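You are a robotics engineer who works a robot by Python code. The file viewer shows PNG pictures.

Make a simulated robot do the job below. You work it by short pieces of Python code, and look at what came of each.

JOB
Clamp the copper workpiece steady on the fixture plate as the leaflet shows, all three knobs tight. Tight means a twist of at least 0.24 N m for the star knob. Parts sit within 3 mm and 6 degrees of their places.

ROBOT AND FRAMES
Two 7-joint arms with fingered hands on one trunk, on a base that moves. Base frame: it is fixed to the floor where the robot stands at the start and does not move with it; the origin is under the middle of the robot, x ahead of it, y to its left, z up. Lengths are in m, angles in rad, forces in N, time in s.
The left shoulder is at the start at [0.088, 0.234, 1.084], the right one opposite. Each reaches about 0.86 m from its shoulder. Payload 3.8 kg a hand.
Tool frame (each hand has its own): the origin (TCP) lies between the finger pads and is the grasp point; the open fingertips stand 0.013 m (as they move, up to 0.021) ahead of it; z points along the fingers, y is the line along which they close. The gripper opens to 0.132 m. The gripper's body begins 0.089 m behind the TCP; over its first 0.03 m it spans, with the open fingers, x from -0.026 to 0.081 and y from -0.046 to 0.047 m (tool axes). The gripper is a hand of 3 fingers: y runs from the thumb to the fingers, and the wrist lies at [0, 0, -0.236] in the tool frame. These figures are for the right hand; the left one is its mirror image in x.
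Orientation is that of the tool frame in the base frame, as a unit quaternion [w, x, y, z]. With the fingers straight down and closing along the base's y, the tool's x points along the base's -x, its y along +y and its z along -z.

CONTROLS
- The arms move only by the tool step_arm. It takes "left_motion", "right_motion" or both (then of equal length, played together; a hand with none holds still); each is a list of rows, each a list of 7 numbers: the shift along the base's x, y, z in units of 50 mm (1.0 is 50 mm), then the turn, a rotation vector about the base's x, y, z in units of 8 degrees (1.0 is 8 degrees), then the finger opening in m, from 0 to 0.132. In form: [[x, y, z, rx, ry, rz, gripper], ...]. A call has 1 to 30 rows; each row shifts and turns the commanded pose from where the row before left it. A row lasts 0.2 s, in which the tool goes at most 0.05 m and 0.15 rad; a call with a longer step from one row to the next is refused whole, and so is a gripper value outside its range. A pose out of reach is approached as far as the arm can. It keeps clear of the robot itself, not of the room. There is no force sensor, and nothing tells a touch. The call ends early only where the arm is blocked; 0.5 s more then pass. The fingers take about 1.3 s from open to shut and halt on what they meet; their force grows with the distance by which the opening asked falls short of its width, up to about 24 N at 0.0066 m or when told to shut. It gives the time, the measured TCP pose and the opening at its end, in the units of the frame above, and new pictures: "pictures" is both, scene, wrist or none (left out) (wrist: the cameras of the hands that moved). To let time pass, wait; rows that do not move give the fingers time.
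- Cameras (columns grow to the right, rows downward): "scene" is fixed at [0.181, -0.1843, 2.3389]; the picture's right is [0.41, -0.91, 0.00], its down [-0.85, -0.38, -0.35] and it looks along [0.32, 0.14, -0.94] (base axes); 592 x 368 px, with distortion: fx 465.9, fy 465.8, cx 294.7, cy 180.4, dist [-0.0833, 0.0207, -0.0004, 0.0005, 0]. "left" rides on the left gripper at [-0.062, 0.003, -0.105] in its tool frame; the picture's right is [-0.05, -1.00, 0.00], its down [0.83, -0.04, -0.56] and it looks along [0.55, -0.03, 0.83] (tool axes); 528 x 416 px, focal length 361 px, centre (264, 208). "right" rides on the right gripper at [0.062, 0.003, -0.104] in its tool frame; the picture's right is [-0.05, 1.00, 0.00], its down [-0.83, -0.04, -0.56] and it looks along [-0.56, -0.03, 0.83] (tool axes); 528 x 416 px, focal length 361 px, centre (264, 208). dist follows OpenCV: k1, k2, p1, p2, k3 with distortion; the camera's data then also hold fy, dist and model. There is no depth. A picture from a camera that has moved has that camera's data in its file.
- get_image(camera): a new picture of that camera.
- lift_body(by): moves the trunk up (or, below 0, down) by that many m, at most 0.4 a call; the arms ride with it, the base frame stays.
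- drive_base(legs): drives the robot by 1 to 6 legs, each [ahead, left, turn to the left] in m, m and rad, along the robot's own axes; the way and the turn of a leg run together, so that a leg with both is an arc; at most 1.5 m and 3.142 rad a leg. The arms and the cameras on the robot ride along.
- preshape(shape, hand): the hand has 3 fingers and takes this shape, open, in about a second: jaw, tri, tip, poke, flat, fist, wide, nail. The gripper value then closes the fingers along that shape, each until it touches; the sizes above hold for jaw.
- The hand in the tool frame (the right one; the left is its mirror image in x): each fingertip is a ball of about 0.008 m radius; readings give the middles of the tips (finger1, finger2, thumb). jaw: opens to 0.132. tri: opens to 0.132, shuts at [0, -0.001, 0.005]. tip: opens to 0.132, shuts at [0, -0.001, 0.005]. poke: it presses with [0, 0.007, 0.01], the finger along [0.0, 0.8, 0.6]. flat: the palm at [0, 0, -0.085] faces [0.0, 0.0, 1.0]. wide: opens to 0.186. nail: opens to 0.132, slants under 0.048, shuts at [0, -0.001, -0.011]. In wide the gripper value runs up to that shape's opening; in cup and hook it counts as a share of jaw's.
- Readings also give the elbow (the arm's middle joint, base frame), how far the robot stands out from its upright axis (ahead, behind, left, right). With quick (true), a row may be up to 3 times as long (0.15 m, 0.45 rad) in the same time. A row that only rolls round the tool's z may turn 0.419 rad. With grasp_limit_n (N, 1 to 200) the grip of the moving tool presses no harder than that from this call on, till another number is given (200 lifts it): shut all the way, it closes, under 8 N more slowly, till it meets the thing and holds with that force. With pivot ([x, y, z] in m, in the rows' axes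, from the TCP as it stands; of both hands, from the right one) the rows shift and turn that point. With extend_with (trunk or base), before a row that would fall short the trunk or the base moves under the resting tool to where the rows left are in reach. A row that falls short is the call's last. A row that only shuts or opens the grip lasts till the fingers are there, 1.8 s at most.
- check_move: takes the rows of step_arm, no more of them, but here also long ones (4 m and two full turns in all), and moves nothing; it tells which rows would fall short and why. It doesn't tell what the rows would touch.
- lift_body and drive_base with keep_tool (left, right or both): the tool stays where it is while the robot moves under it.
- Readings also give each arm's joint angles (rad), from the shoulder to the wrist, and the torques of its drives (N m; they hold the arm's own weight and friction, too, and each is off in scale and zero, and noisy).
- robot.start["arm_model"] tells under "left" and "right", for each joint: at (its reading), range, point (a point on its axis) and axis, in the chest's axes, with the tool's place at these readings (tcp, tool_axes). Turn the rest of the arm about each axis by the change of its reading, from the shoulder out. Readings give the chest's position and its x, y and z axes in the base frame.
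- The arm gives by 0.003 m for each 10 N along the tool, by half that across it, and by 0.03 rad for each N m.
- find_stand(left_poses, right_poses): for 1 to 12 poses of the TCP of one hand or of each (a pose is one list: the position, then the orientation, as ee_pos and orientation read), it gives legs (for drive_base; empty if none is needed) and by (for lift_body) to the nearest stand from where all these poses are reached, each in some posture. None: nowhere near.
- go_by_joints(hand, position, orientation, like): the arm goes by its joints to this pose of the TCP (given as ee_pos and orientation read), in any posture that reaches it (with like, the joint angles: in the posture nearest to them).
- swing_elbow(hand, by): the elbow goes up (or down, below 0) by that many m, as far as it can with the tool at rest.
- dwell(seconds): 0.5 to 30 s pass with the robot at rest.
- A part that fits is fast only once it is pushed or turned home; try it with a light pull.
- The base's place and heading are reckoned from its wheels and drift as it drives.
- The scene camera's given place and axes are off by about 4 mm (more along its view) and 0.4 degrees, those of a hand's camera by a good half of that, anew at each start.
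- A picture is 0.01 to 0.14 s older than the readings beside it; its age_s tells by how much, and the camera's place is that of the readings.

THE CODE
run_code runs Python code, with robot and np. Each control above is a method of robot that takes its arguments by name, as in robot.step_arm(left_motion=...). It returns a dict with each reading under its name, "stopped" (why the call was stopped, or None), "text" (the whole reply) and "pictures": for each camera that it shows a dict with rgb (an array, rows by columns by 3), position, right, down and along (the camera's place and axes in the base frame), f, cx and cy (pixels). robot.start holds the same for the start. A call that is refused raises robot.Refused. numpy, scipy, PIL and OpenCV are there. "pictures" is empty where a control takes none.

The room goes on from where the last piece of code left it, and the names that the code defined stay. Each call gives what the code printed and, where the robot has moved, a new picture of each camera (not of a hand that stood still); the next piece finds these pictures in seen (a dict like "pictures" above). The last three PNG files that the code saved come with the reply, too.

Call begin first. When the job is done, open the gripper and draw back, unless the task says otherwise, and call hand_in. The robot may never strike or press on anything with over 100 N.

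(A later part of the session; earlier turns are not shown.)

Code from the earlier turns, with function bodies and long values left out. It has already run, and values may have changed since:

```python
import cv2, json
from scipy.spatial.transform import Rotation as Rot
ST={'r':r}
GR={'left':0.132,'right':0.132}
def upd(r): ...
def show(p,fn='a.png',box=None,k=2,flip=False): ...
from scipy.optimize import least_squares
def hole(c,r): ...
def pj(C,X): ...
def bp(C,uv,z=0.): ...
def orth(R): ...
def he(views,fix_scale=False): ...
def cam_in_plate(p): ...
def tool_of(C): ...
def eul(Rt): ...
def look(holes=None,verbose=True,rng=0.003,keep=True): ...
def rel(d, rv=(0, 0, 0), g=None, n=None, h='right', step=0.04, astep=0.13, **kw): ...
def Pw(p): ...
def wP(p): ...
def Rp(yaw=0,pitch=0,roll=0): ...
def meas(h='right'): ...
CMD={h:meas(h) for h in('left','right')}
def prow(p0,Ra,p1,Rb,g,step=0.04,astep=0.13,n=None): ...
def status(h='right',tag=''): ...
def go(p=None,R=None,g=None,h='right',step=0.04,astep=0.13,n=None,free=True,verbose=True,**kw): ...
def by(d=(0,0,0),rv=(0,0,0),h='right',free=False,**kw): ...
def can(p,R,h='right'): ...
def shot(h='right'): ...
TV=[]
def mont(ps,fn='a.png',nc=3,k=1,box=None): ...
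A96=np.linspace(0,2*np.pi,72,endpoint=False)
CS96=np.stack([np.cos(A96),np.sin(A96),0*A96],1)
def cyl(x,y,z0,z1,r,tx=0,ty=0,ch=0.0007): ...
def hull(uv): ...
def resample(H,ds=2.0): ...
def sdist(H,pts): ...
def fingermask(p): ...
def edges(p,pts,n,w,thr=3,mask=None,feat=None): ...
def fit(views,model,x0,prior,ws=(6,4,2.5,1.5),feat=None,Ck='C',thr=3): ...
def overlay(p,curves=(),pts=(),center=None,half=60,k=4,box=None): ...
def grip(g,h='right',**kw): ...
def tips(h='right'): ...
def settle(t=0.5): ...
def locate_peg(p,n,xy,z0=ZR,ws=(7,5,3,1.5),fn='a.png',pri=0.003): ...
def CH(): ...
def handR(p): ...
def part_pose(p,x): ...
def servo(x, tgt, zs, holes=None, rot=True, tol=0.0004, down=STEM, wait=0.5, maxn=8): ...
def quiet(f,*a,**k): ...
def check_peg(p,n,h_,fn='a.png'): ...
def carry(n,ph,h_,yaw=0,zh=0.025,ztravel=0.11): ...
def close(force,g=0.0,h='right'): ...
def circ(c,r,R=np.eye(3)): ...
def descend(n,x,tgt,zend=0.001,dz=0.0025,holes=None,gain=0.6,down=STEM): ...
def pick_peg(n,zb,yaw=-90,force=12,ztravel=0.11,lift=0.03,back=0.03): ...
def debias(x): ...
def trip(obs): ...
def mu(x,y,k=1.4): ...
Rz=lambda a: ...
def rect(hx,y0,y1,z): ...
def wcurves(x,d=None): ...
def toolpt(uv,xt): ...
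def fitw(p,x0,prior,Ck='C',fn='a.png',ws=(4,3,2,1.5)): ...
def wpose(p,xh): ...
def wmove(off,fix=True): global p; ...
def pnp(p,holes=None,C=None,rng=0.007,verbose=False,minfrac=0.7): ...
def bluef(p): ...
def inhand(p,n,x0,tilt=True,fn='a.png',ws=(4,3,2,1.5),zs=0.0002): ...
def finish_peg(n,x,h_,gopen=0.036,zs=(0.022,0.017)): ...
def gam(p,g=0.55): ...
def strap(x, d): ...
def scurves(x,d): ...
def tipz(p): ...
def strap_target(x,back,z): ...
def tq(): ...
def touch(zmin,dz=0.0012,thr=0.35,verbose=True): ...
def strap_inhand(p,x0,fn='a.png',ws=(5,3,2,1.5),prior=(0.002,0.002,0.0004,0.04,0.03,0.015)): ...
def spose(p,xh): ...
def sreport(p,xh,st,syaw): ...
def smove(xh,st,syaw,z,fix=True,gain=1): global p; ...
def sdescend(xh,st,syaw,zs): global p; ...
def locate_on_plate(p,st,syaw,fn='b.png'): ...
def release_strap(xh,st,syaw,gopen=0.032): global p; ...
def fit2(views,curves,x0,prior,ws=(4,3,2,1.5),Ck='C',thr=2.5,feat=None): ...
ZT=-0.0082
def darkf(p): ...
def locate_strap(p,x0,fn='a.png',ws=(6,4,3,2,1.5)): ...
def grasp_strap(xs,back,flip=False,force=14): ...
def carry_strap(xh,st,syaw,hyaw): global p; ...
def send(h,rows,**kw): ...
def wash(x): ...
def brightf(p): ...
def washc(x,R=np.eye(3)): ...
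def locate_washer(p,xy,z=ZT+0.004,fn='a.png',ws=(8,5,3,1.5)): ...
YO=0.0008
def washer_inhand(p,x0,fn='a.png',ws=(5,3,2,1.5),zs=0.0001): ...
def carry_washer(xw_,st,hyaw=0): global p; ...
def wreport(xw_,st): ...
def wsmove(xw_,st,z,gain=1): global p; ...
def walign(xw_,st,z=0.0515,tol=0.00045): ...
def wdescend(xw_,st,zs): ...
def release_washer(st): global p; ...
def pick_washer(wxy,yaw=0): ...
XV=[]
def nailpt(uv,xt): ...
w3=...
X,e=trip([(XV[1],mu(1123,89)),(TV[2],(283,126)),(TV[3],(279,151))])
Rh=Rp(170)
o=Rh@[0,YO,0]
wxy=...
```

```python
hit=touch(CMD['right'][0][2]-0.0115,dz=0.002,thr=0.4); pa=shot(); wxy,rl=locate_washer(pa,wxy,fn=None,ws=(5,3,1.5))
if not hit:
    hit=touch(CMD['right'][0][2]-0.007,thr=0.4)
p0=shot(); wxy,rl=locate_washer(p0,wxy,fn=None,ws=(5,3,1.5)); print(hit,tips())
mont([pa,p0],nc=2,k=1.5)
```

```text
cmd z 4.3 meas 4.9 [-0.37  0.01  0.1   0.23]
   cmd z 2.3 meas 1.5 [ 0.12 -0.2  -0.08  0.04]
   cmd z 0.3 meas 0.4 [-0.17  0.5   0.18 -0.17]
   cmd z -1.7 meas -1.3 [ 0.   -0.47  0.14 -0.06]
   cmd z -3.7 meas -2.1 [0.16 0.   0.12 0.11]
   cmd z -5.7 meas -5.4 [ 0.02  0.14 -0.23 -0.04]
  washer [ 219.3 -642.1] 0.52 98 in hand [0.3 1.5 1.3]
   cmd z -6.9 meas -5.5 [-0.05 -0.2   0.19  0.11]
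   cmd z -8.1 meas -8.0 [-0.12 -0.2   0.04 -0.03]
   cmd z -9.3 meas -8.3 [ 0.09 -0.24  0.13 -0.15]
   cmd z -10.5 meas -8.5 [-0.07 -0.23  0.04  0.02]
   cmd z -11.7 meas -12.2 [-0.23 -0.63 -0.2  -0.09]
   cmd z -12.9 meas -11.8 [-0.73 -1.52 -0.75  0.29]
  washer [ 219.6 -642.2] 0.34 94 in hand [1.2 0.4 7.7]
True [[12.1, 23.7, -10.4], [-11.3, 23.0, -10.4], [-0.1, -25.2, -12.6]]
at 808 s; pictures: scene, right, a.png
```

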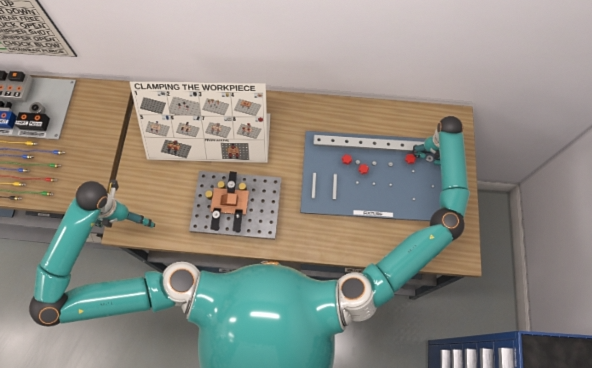

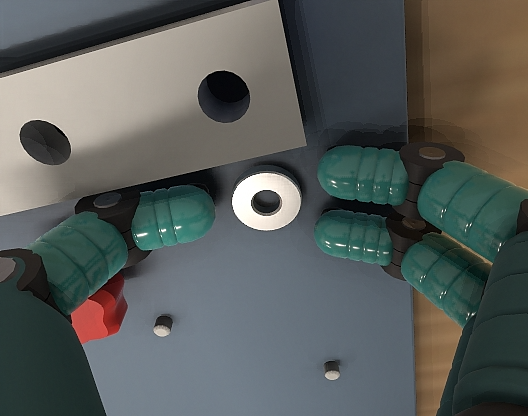

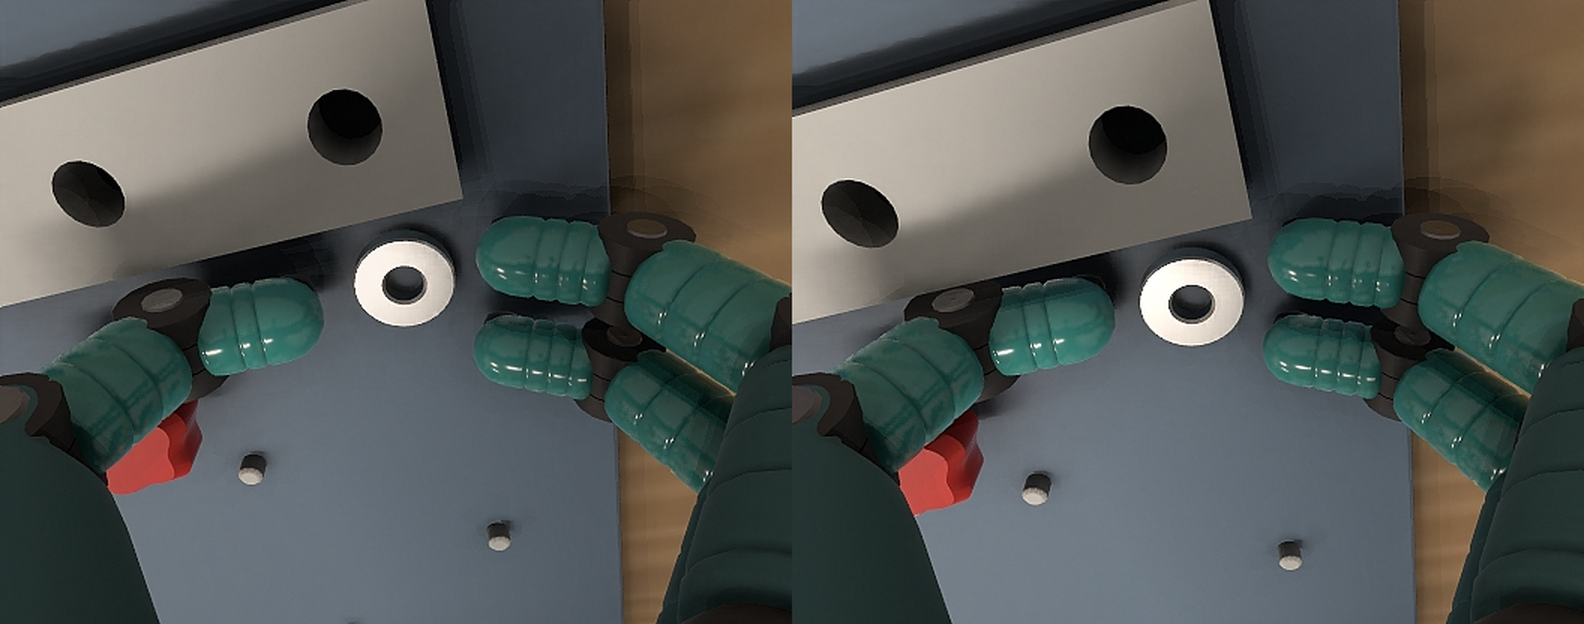

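```python
close(5); p1=shot()
by([0,0,0.016],step=0.008); settle(); p2=shot(); print(tips())
mont([p0,p1,p2],'c.png',nc=3,k=2.4,box=(165,120,365,280))
xw_=washer_inhand(p2,[rl[0],-0.001,0.0068])
```

```text
closed w 0.0139 [[11.7, 13.4, -10.9], [-11.4, 14.0, -11.4], [-0.2, -16.6, -12.3]]
 r at [ 220.3 -642.3    1.9] eul [ -0.   -0.1 169.9] dev [ 2.2 -0.4 -1.2] [ 0.   0.1 -0.1] w 13.1 q7 1.792
[[11.7, 13.4, -10.9], [-12.3, 12.8, -12.1], [-0.2, -16.6, -12.3]]
  washer in hand [ 0.24 -0.43  6.74] [0.6 1.3] 0.23 [32, 25, 18]
at 812 s; pictures: scene, right, c.png, a.png
```

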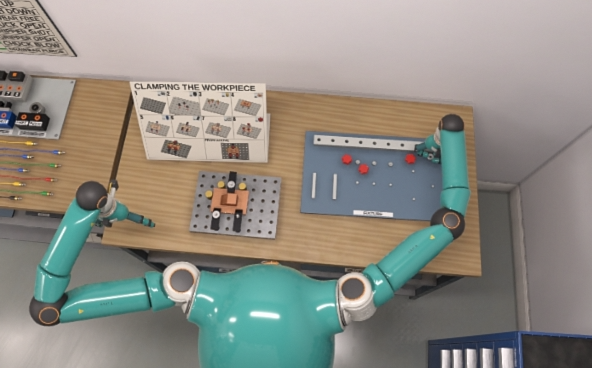

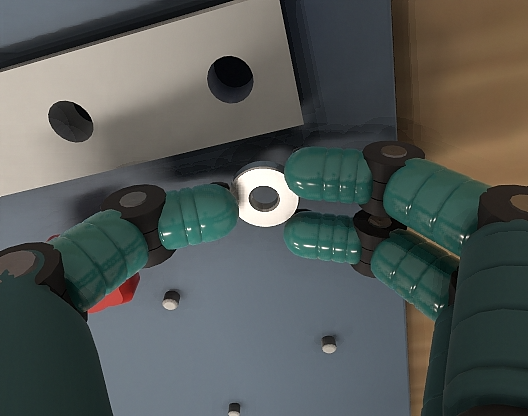

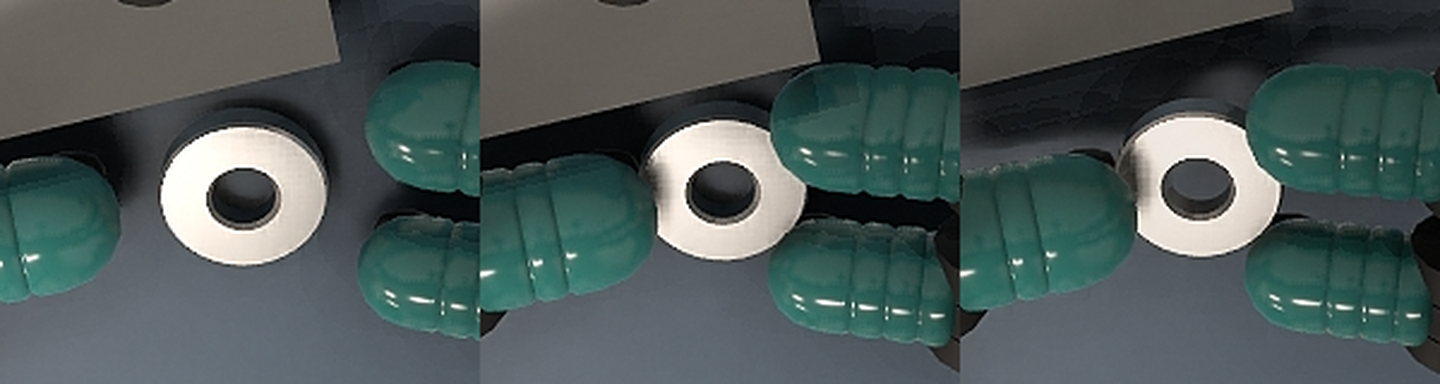

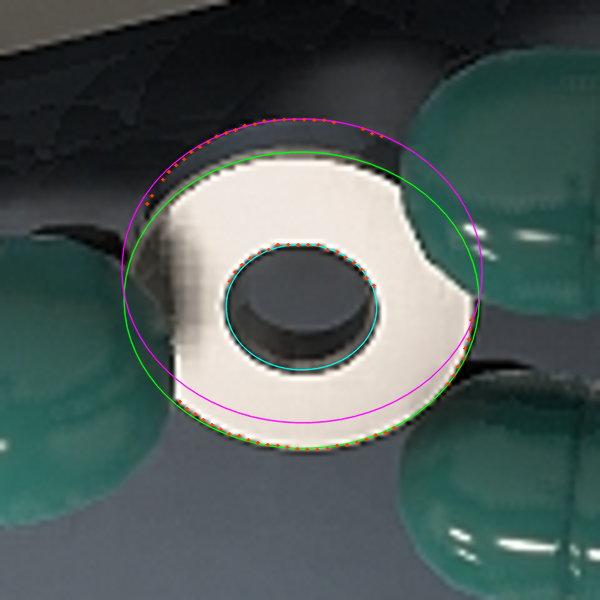

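```python
by([0,0,0.05],step=0.01); go([0.12,-0.5,0.085],Rp(-90),step=0.02,astep=0.1,verbose=False)
xw_=carry_washer(xw_,(5,5))
wsmove(xw_,(5,5),0.056); walign(xw_,(5,5),tol=0.0006)
ok=wdescend(xw_,(5,5),[48.5,46.5,44.5,42,39.5,37.5])
```

```text
r at [ 218.2 -643.    53. ] eul [  0.    0.  169.9] dev [ 0.1 -1.1 -0.1] [ 0.  -0.1 -0.1] w 13.1 q7 1.775
 r at [-51.3 -16.2  59. ] eul [ 0.2 -0.  -0.1] dev [ 1.4  0.8 -0.3] [ 0.2 -0.  -0.1] w 11.7 q7 0.342
  tool(plate) mm [-51.49 -16.59  59.81] eul [ 0.18 -0.01 -0.09] 13 0.06
  washer in hand [-0.45 -0.67  6.7 ] [1.  2.6] 0.18 [32, 21, 18]
  washer bottom - stud [ 0.56  0.23 62.51] holes 13 tq [ 7.85 -0.4 ]
  washer bottom - stud [ 0.43  0.27 56.2 ] holes 14 tq [ 7.79 -0.38]
  washer bottom - stud [ 0.63  0.27 50.59] holes 14 tq [ 8.04 -0.36]
  washer bottom - stud [ 0.67 -0.81 53.01] holes 14 tq [ 7.93 -0.38]
  washer bottom - stud [-0.56  1.2  51.87] holes 14 tq [ 7.98 -0.37]
  washer bottom - stud [ 0.61  0.13 52.88] holes 14 tq [ 7.82 -0.35]
  washer bottom - stud [ 0.51  0.18 51.74] holes 14 tq [ 7.83 -0.49]
  washer bottom - stud [-1.39  0.   48.76] holes 14 tq [ 7.95 -0.3 ]
     shift [ 0.06 -0.02] [ 0.3 -0. ] 0.0117
  washer bottom - stud [-0.82 -0.22 45.65] holes 15 tq [ 8.15 -0.28]
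     shift [0.18 0.03] [ 0.1 -1.3] 0.0118
  washer bottom - stud [-0.62  0.15 44.1 ] holes 15 tq [ 7.9 -0.3]
     shift [ 0.18 -0.  ] [ 0.2 -1.9] 0.0118
  washer bottom - stud [-0.57  0.11 42.6 ] holes 15 tq [ 7.89 -0.44]
     shift [0.2 0.1] [ 0.1 -1.8] 0.0118
  washer bottom - stud [-0.33 -0.61 38.9 ] holes 15 tq [ 7.99 -0.16]
     shift [0.15 0.01] [ 0.4 -2.3] 0.0118
  washer bottom - stud [-0.35 -0.55 37.8 ] holes 14 tq [ 7.99 -0.36]
     shift [0.09 0.06] [ 0.4 -2.6] 0.0118
at 836 s; pictures: scene, right, a.png
```

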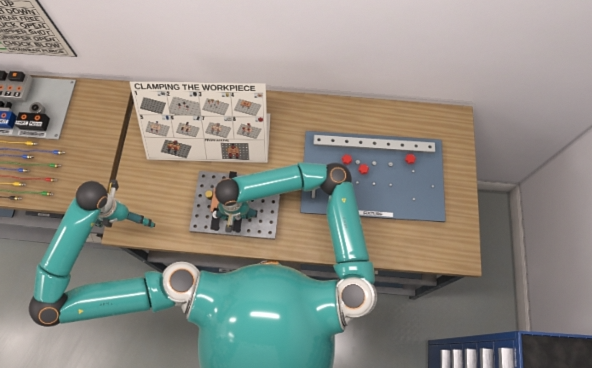

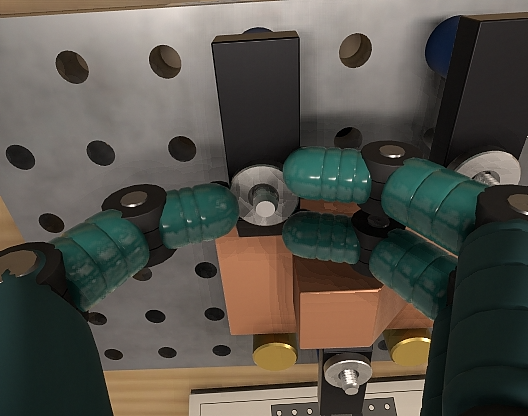

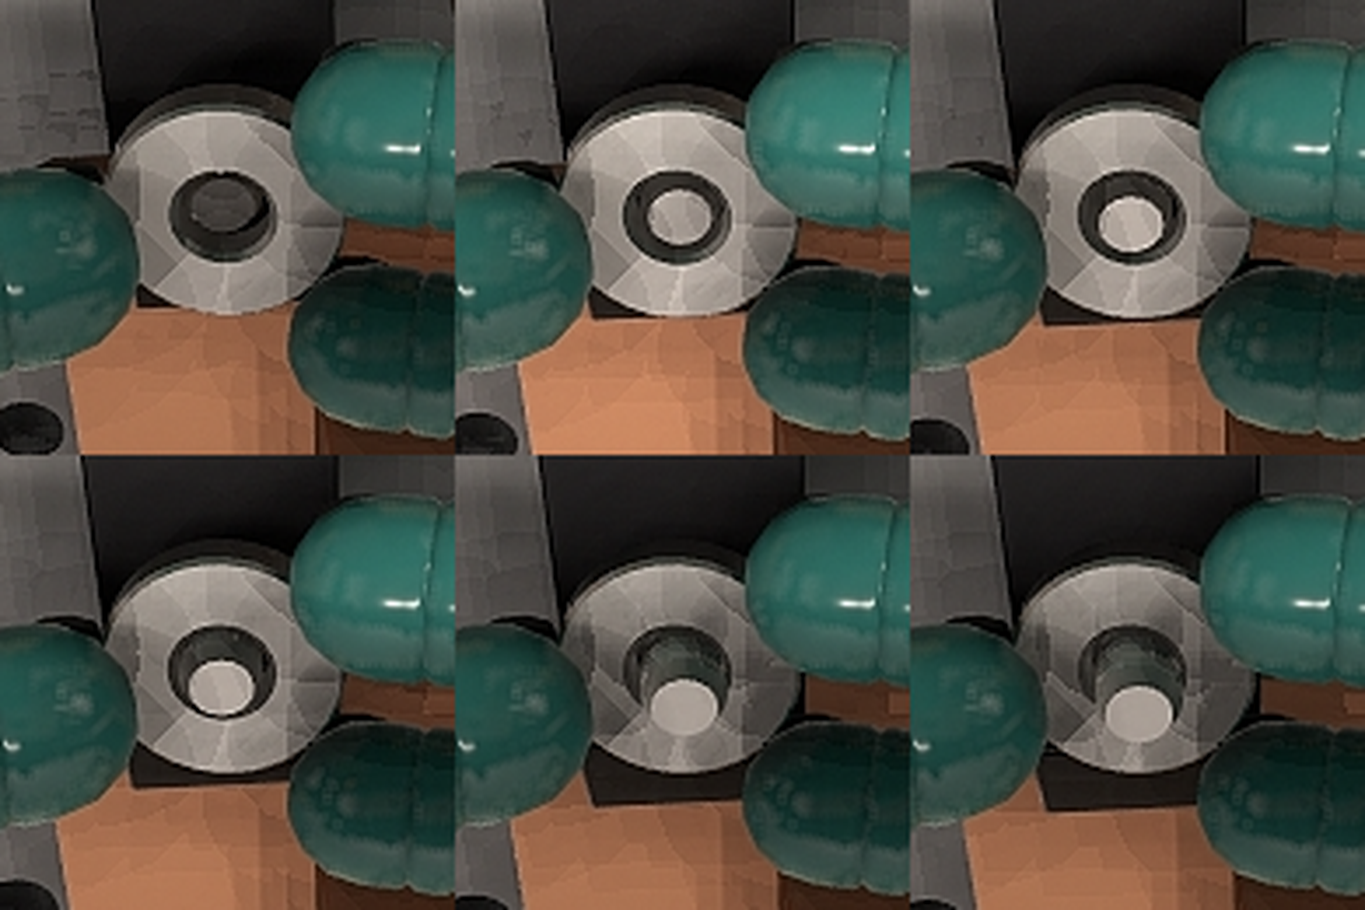

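```python
release_washer((5,5))
go([-0.03,0.0,0.12],Rp(0,-10),verbose=False)
upd(robot.preshape(shape='jaw',hand='right')); GR['right']=0.132; settle(1)
p=look(); show(p,'c.png',k=2,flip=True)
KV=[]
go([0.10,-0.35,0.11],Rp(0),verbose=False)
for t,o in [([0.15,-0.38,0.06],(0,0,0)),([0.17,-0.36,0.06],(-90,0,0)),([0.19,-0.38,0.07],(0,-25,0)),([0.14,-0.38,0.045],(0,20,0))]:
    if can(t,Rp(*o)):
        go(t,Rp(*o),verbose=False); settle(0.8); KV.append(shot())
mont(KV,nc=2,k=1.4)
```

```text
tool(plate) mm [-50.99 -15.55  95.98] eul [ 0.14 -0.01 -0.12] 19 0.08
  tool(plate) mm [-29.18   2.26 118.34] eul [ 0.04 10.02 -0.08] 31 0.06
every row is in reach
every row is in reach
every row is in reach
every row is in reach
at 858 s; pictures: scene, right, b.png, c.png, a.png
```

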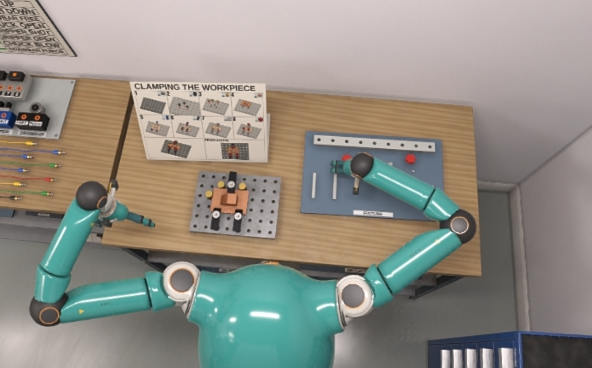

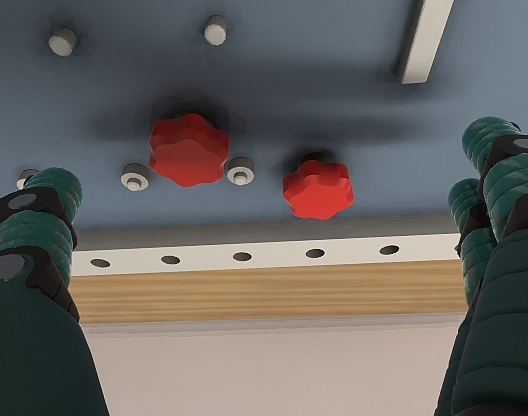

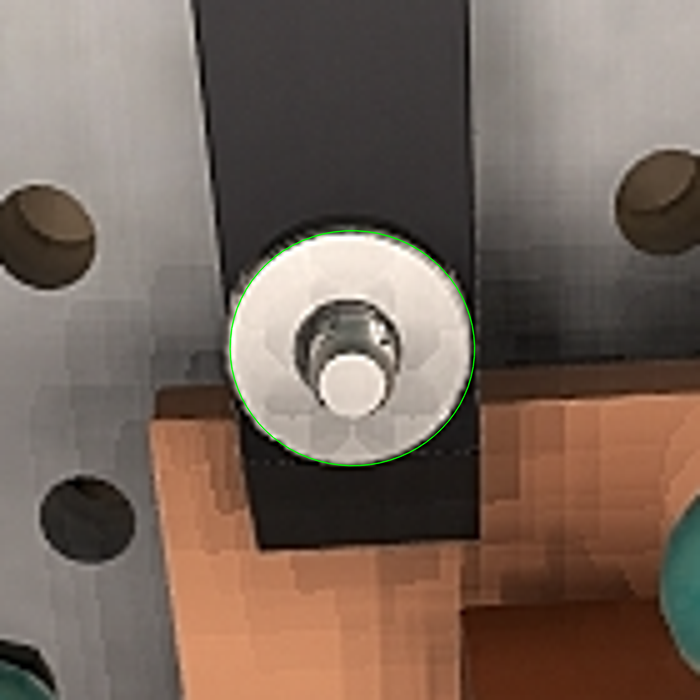

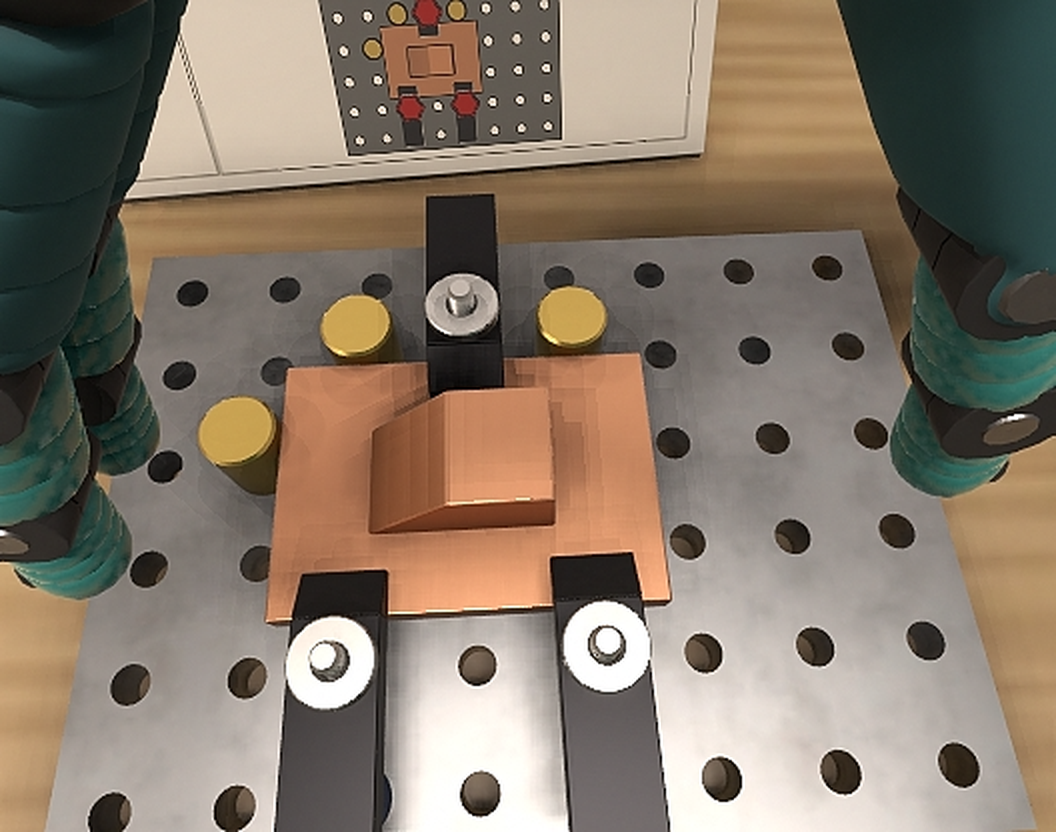

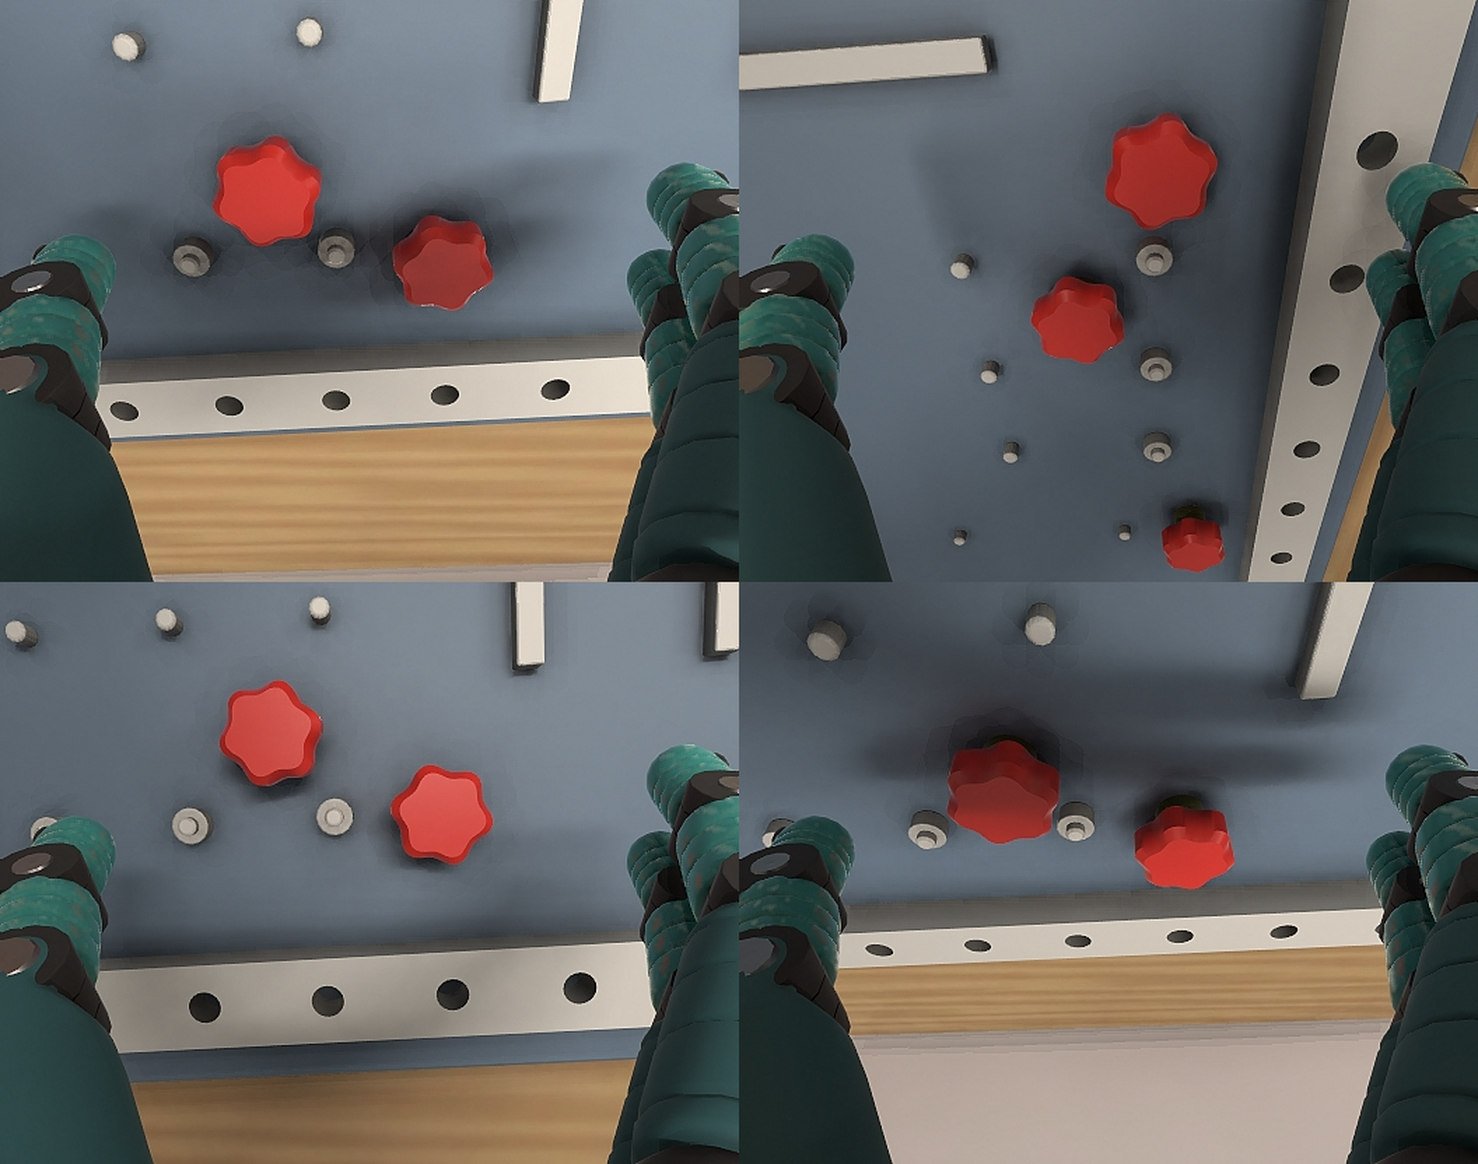

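```python
def redcontour(p,uv,half=75,k=4):
    c=np.round(uv).astype(int); x0,y0=max(c[0]-half,0),max(c[1]-half,0)
    im=p['rgb'][y0:c[1]+half,x0:c[0]+half].astype(np.float32)
    im=cv2.resize(im,None,fx=k,fy=k,interpolation=cv2.INTER_CUBIC)
    red=(im[...,0]-np.maximum(im[...,1],im[...,2]))/(im[...,0]+im[...,1]+20)
    m=(red>0.33).astype(np.uint8); m=cv2.morphologyEx(m,cv2.MORPH_OPEN,np.ones((5,5),np.uint8))
    cs,_=cv2.findContours(m,cv2.RETR_EXTERNAL,cv2.CHAIN_APPROX_NONE)
    q=((c[0]-x0)*k*1.0,(c[1]-y0)*k*1.0)
    cs=[a for a in cs if len(a)>150]
    if not cs: return np.zeros((0,2))
    cn=max(cs,key=lambda a:cv2.pointPolygonTest(a,q,True))[:,0].astype(float)
    pts=((cn+0.5)/k-0.5+[x0,y0])[::5]
    if 'fm' not in p: p['fm']=fingermask(p)
    ei=np.clip(np.round(pts).astype(int),0,[527,415])
    return pts[~p['fm'][ei[:,1],ei[:,0]]&(pts[:,1]>1.5)&(pts[:,1]<413)]
KD=np.array([0.0168,0.0015,0.012,0.003,0.0025])  # mean r, lobe amplitude, star height, chamfer height, chamfer width
def kdist(C,pts,x,d):
    # x: top centre x,y,z, lobe angle, tilt x, tilt y
    R=Rot.from_rotvec([x[4],x[5],0]).as_matrix(); Cl=(R.T@(C[0]-x[:3]),R.T@C[1])
    zs=np.r_[0,-d[3]/2,-np.linspace(d[3],d[2],7)]; out=[]
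    for z in zs:
        q=bp(Cl,pts,z); r_=np.hypot(q[:,0],q[:,1]); th=np.arctan2(q[:,1],q[:,0])
        out.append(r_-(d[0]+d[1]*np.cos(6*(th-x[3]))-d[4]*max(0,1+z/d[3])))
    return np.min(out,0)
def kcurves(C,x,d):
    R=Rot.from_rotvec([x[4],x[5],0]).as_matrix(); o=[]
    for z,s in [(0,d[4]),(-d[3],0),(-d[2],0)]:
        r_=d[0]+d[1]*np.cos(6*(A96-x[3]))-s; o.append(pj(C,(CS96*r_[:,None]+[0,0,z])@R.T+x[:3]))
    return o
KN={}; ims=[]
for n,uvs in dict(n2=[(268,195),(1078,322),(270,732),(1003,803)],n1=[(445,268),(1161,174),(442,815),(1185,856)]).items():
    X,e=trip([(v,mu(*uv)) for v,uv in zip(KV,uvs)]); cont=[redcontour(v,mu(*uv)) for v,uv in zip(KV,uvs)]
    best=None
    for ph_ in np.radians([0,15,30,45]):
        def f(y): return np.concatenate([kdist((v['C'][0]+np.r_[y[9+2*i:11+2*i],0],v['C'][1]),c,np.r_[y[:4],0,0],y[4:9]) for i,(v,c) in enumerate(zip(KV,cont))]+[y[9:]*2,(y[7:9]-KD[3:])*0.5])*1000
        s=least_squares(f,np.r_[X,ph_,KD,np.zeros(8)],x_scale=[1e-3]*3+[0.1]+[1e-3]*13,loss='soft_l1',f_scale=0.2)
        if (best is None or s.cost<best.cost) and s.x[5]>0: best=s
    y=best.x; KN[n]=y; print(n,np.round(y[:3]*1000,1),round(np.degrees(y[3]),1),np.round(y[4:9]*1000,2),np.round(y[9:]*1000,1),np.median(np.abs(best.fun)))
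    for i,(v,c) in enumerate(zip(KV,cont)):
        C=(v['C'][0]+np.r_[y[9+2*i:11+2*i],0],v['C'][1]); cs=kcurves(C,np.r_[y[:4],0,0],y[4:9]); ims.append(overlay(v,cs[:1],[],cs[1].mean(0),half=48,k=4))
mont(ims,nc=4)
```

```text
n2 [ 154.8 -414.5   17.6] 41.8 [16.14  1.52 12.29  3.36  2.75] [-0.1 -0.2 -0.1  0.2  0.2  0.3  0.1 -0.2] 0.14519412008718452
n1 [ 185.3 -356.2   18. ] 17.0 [16.26  1.52 12.22  4.14  3.12] [-0.1 -0.6 -0.1  0.6  0.1  0.2  0.1 -0.2] 0.14774270775650378
at 858 s; pictures: a.png
```

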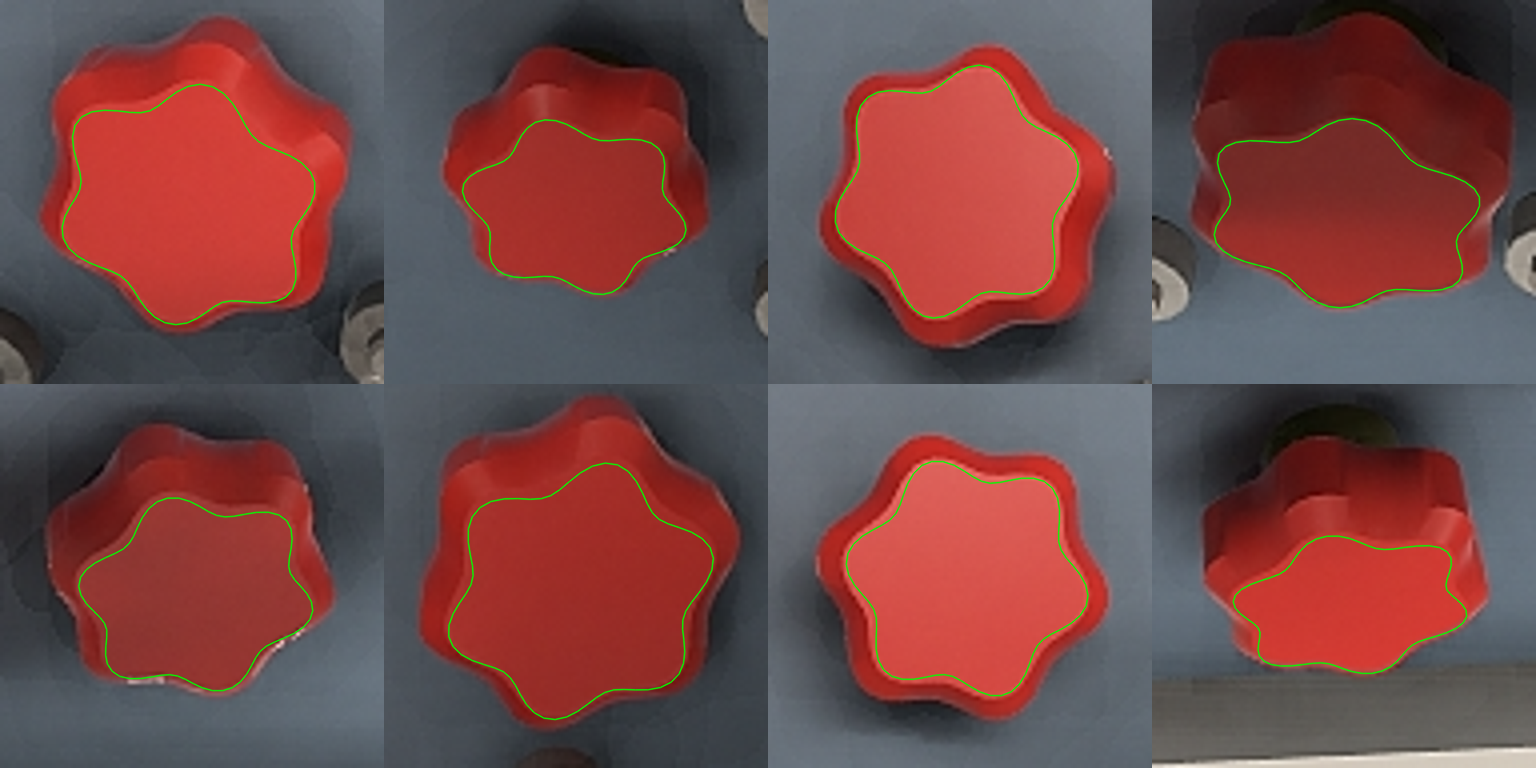

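```python
KD=np.array([0.0162,0.00152,0.01225,0.0032,0.0026]); KH=0.026; ZK=0.0178
def fit_knob(p,x0,prior,Ck='C',fn='a.png',verbose=True):
    C=p[Ck]; x0=np.array(x0,float); prior=np.array(prior,float)
    pts=redcontour(p,pj(C,x0[:3]-[0,0,0.004]),half=85)
    best=None
    for dph in ([0] if prior[3]<0.15 else np.radians([0,20,-20])):
        xs_=x0.copy(); xs_[3]+=dph
        f=lambda y:np.r_[kdist(C,pts,xs_+y*prior,KD)*3000,np.tile(y*0.05,100)]
        s=least_squares(f,np.zeros(6),loss='soft_l1',f_scale=0.5); s=least_squares(f,s.x,loss='cauchy',f_scale=0.5)
        if best is None or s.cost<best[0].cost: best=(s,xs_+s.x*prior)
    s,x=best; m=np.median(np.abs(s.fun[:len(pts)]))
    cs=kcurves(C,x,KD); p['ov']=overlay(p,[cs[0],cs[2]],[pts],cs[1].mean(0),half=80,k=4)
    if fn: show(p['ov'],fn,k=1)
    if verbose: print('  knob',Ck,np.round(x[:3]*1000,2),'lobe %.1f'%np.degrees(x[3]),'tilt',np.round(np.degrees(x[4:]),1),round(m,2),len(pts))
    return x
KZ=0.003   # knob top above the TCP when gripped
def approach_knob(xk,yaw):
    Rh=Rp(yaw); o=Rh@[0,0.0005,0]
    go(np.r_[xk[:2],0.07]-o,Rh,g=0.050,verbose=False); settle(1.0); p=shot(); xk=fit_knob(p,xk,[0.003,0.003,1e-5,0.3,1e-5,1e-5],fn=None)
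    yaw+=(np.degrees(xk[3])+30-(yaw-90)+30)%60-30; Rh=Rp(yaw,0,1.5)
    go(np.r_[xk[:2],0.036]-o,Rh,step=0.015,verbose=False); settle(); p=shot(); xk=fit_knob(p,xk,[0.003,0.003,1e-5,0.1,1e-5,1e-5],fn=None)
    by(xk[:3]-o-[0,0,KZ-0.004]-p['T'][0],step=0.008,verbose=False); settle(); p=shot(); xk=fit_knob(p,xk,[0.003,0.003,1e-5,0.1,1e-5,1e-5],fn=None)
    by((xk[:3]-o-[0,0,KZ]-p['T'][0])*[0.7,0.7,1]); settle(); p=shot(); xk=fit_knob(p,xk,[0.003,0.003,1e-5,0.1,1e-5,1e-5])
    rl=handR(p).T@(xk[:3]-p['T'][0]); print('  in hand',np.round(rl*1000,1),'yaw',yaw)
    return p,np.r_[rl,xk[3]-np.radians(eul(p['T'][1])[2]),np.radians(-1.5),0]
p0,xk0=approach_knob(np.r_[KN['n1'][:2],ZK,KN['n1'][3],0,0],-103)
```

```text
knob C [ 184.53 -356.54   17.8 ] lobe 17.1 tilt [-0. -0.] 0.56 176
  knob C [ 184.15 -355.99   17.8 ] lobe 16.9 tilt [ 0. -0.] 0.39 210
  knob C [ 185.11 -356.6    17.79] lobe 16.8 tilt [ 0. -0.] 0.45 231
 r at [ 184.8 -356.5   14.3] eul [   1.4    0.2 -102.9] dev [ 0.2 -0.8  0.2] [0.2 0.1 0. ] w 50.6 q7 1.101
  knob C [ 184.91 -357.64   17.79] lobe 16.9 tilt [ 0. -0.] 0.45 239
  in hand [0.5 0.4 3.1] yaw -102.93189779320215
at 867 s; pictures: scene, right, a.png
```

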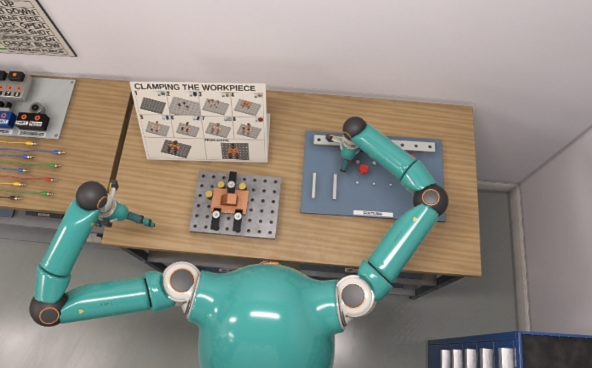

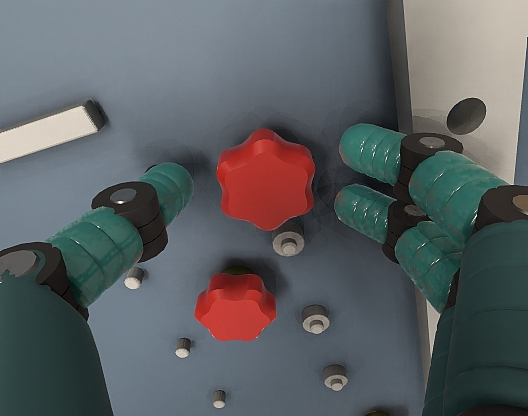

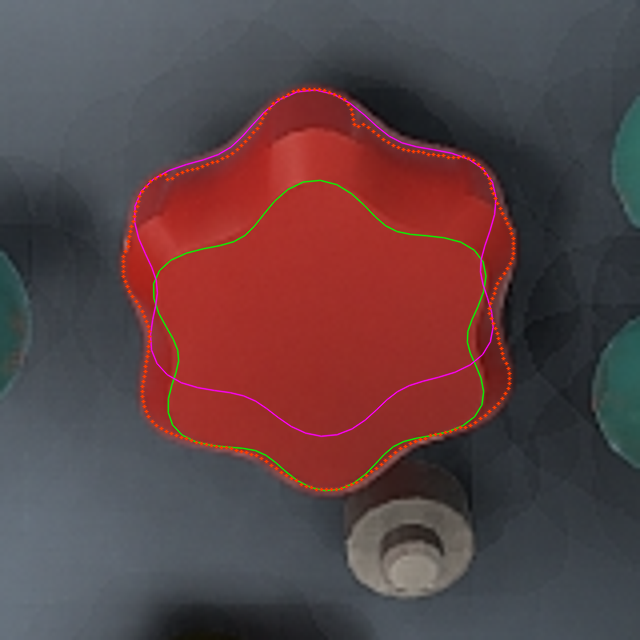

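```python
p0['H']=CH(); PRI=[0.002,0.002,1e-5,0.1,0.04,0.04]
xk0[2]=0.0032
xa=fit_knob(p0,xk0,PRI,'H',fn=None)
close(12); p1=shot(); p1['H']=CH(); xb=fit_knob(p1,xa,PRI,'H',fn=None)
by([0,0,0.025],step=0.006); settle(); p2=shot(); p2['H']=CH(); xc=fit_knob(p2,xb,PRI,'H',fn=None); print(tips())
mont([p0['ov'],p1['ov'],p2['ov']],nc=3,k=0.8)
```

```text
knob H [0.78 0.29 3.2 ] lobe 120.0 tilt [-0.9  1.8] 0.4 239
  closed w 0.0279 [[11.9, 22.2, 5.1], [-12.0, 21.6, 4.3], [0.0, -22.1, 4.2]]
  knob H [0.96 1.53 3.2 ] lobe 119.5 tilt [-0.9  2.9] 0.48 182
 r at [ 184.8 -355.3   39.5] eul [   1.4    0.2 -102.9] dev [0.2 0.5 0.4] [0.2 0.1 0. ] w 27.9 q7 1.091
  knob H [0.89 1.8  3.2 ] lobe 118.3 tilt [-3.  1.] 0.55 177
[[11.9, 22.2, 5.1], [-12.0, 21.6, 4.3], [0.0, -22.1, 4.2]]
at 872 s; pictures: scene, right, a.png
```

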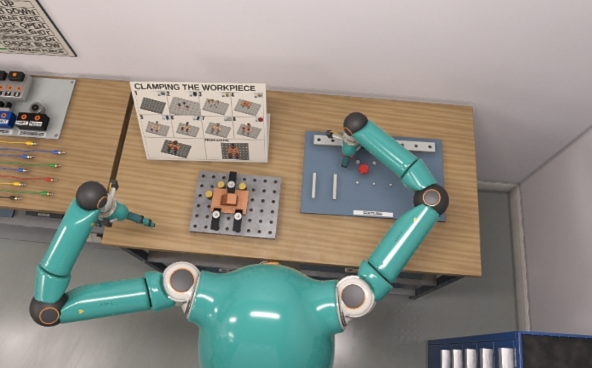

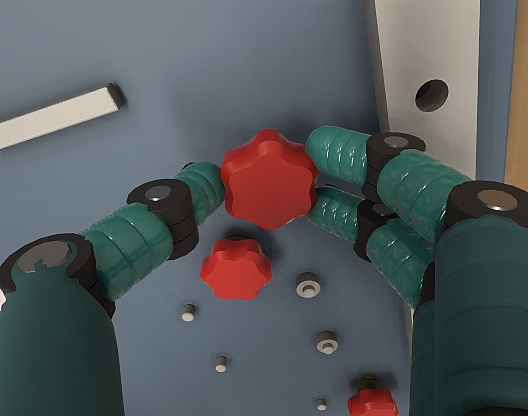

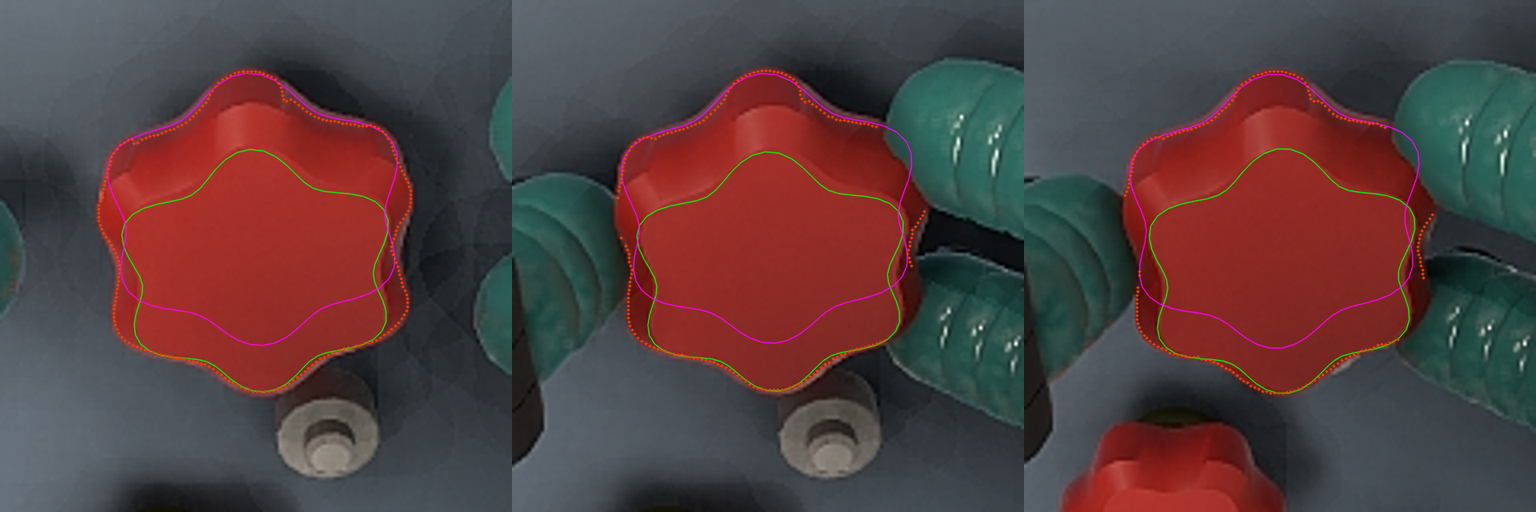

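```python
def kpose(p,xk):
    Rh=handR(p); R=Rh@Rot.from_rotvec([xk[4],xk[5],0]).as_matrix(); top=p['T'][0]+Rh@xk[:3]
    return top-R[:,2]*KH,R
def kreport(xk,st):
    b,R=kpose(p,xk); print('  bore - stud',np.round((b-hole(*st))*1000,2),'lean',np.round(np.degrees(R[:2,2]),1),'holes',len(p['o']),'tq',tq()[[2,3,6]],'q7',ST['r']['right_joint angles'][6]); return b-hole(*st),R
def kmove(xk,st,z,gain=1,fix=False):
    global p
    e,R=quiet(kreport,xk,st); b=e+hole(*st); rv=np.cross(R[:,2],[0,0,1])*(1 if fix else 0); tp=p['T'][0]
    b2=tp+Rot.from_rotvec(rv).as_matrix()@(b-tp); d=hole(*st)+[0,0,z]-b2; d[:2]*=gain
    by(d,np.degrees(rv),step=0.006,verbose=False); settle(); p=look(verbose=False); return kreport(xk,st)[0]
def carry_knob(xk,st,yaw):
    global p
    c=CMD['right'][0]; go([c[0],c[1],0.115],step=0.02,verbose=False)
    go([hole(*st)[0],hole(*st)[1]-0.1,0.115],Rp(20,0,1.5),step=0.025,astep=0.1,verbose=False)
    go(hole(*st)+[0,0,0.115],Rp(yaw,0,1.5),step=0.025,astep=0.12,verbose=False); go(hole(*st)+[0,0,0.085],step=0.01); settle()
    p=look(); p['H']=CH(); xk=fit_knob(p,xk,[0.002,0.002,1e-5,0.1,0.003,0.002],'H'); kreport(xk,st); return xk
xk=xc.copy(); xk[4:]=np.radians([-1.7,0])
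xk=carry_knob(xk,(5,5),170)
kmove(xk,(5,5),0.056,fix=True)
for i in range(6):
    e=kmove(xk,(5,5),0.051+0.0016*(i%2),gain=0.8)
    if np.linalg.norm(e[:2])<0.0005: break
```

```text
r at [-50.5 -15.5  84.8] eul [  1.6  -0.1 170.1] dev [ 2.   2.  -0.2] [-0.1  0.1  0. ] w 27.9 q7 -2.656
  tool(plate) mm [-50.24 -15.4   84.48] eul [  1.53  -0.19 170.06] 8 0.04
  knob H [0.5  1.61 3.2 ] lobe 118.9 tilt [-1.6 -0.1] 0.4 184
  bore - stud [ 1.4   0.73 61.72] lean [ 0.2 -0.1] holes 8 tq [ 7.73 -1.01 -0.08] q7 -2.656
  bore - stud [-0.91  0.48 55.9 ] lean [-0.2 -0.1] holes 8 tq [ 7.78 -0.75 -0.07] q7 -2.641
  bore - stud [ 0.18 -0.83 50.83] lean [-0.2 -0.1] holes 8 tq [ 7.71 -0.71 -0.03] q7 -2.641
  bore - stud [-0.93  0.11 52.85] lean [-0.3 -0.2] holes 8 tq [ 7.65 -0.77 -0.06] q7 -2.639
  bore - stud [-0.78 -0.91 50.65] lean [-0.2 -0.2] holes 7 tq [ 7.86 -0.86 -0.02] q7 -2.637
  bore - stud [ 0.83 -0.7  53.01] lean [-0.2 -0.1] holes 8 tq [ 7.76 -0.42 -0.06] q7 -2.644
  bore - stud [-0.28  0.21 51.84] lean [-0.2 -0.1] holes 8 tq [ 7.67 -0.76 -0.07] q7 -2.641
at 891 s; pictures: scene, right, a.png
```

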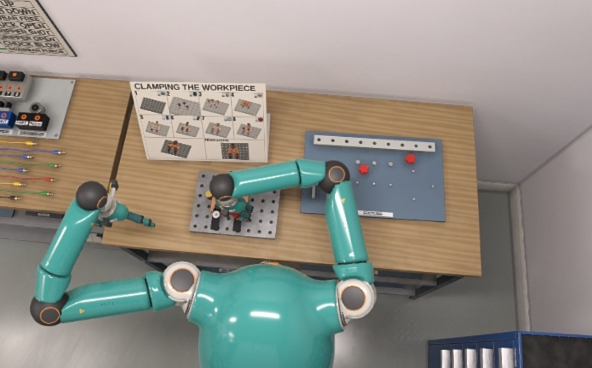

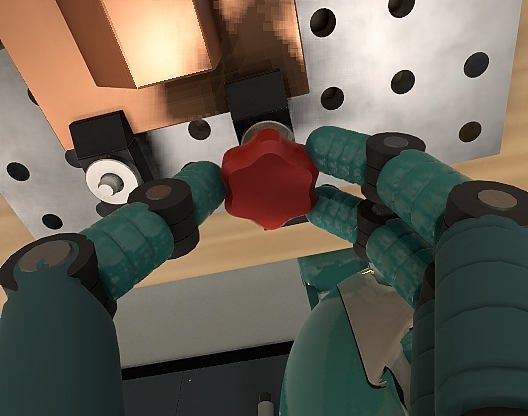

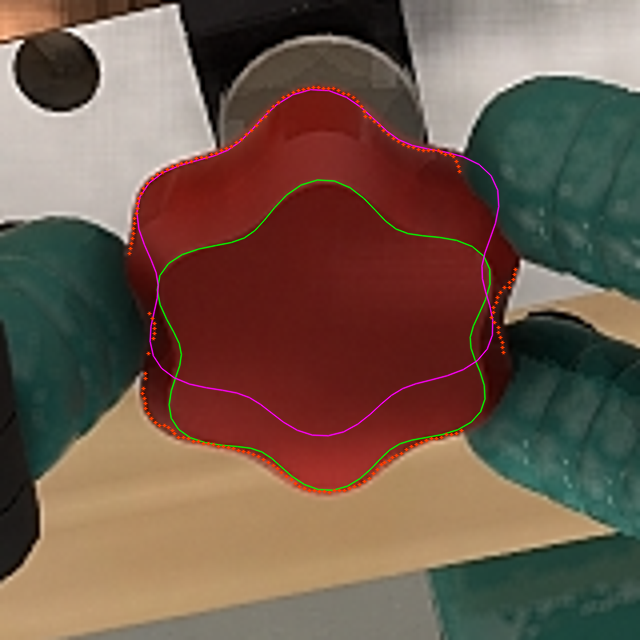

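```python
def klower(xk,st,zmin=0.041,thr=0.5):
    global p
    t0=tq(); n=1
    while True:
        e,R=quiet(kreport,xk,st)
        if e[2]<zmin: return False
        by(np.r_[-0.35*e[:2],-0.0012],verbose=False); settle(); p=look(verbose=False); kreport(xk,st)
        if tq()[2]-t0[2]<-thr: return True
        t0=(t0*n+tq())/(n+1); n+=1
print(klower(xk,(5,5)))
p['H']=CH(); x2=fit_knob(p,xk,[0.002,0.002,1e-5,0.1,0.02,0.02],'H')
```

```text
bore - stud [ 0.78  0.28 50.7 ] lean [-0.2 -0.1] holes 8 tq [ 7.74 -0.8  -0.03] q7 -2.642
  bore - stud [ 0.74  0.23 49.58] lean [-0.3 -0.2] holes 8 tq [ 7.73 -0.56 -0.04] q7 -2.642
  bore - stud [-0.27  0.15 48.39] lean [-0.2 -0.2] holes 7 tq [ 7.87 -0.93 -0.04] q7 -2.639
  bore - stud [-0.27  0.14 47.27] lean [-0.2 -0.2] holes 7 tq [ 7.95 -0.81 -0.05] q7 -2.639
  bore - stud [-0.49  0.24 46.16] lean [-0.2 -0.1] holes 7 tq [ 7.74 -0.83 -0.08] q7 -2.637
  bore - stud [-0.48 -0.1  44.83] lean [-0.2 -0.2] holes 7 tq [ 6.49 -0.5  -0.03] q7 -2.637
True
  knob H [0.21 1.16 3.2 ] lobe 119.3 tilt [-0.7 -1.6] 0.35 186
at 896 s; pictures: scene, right, a.png
```

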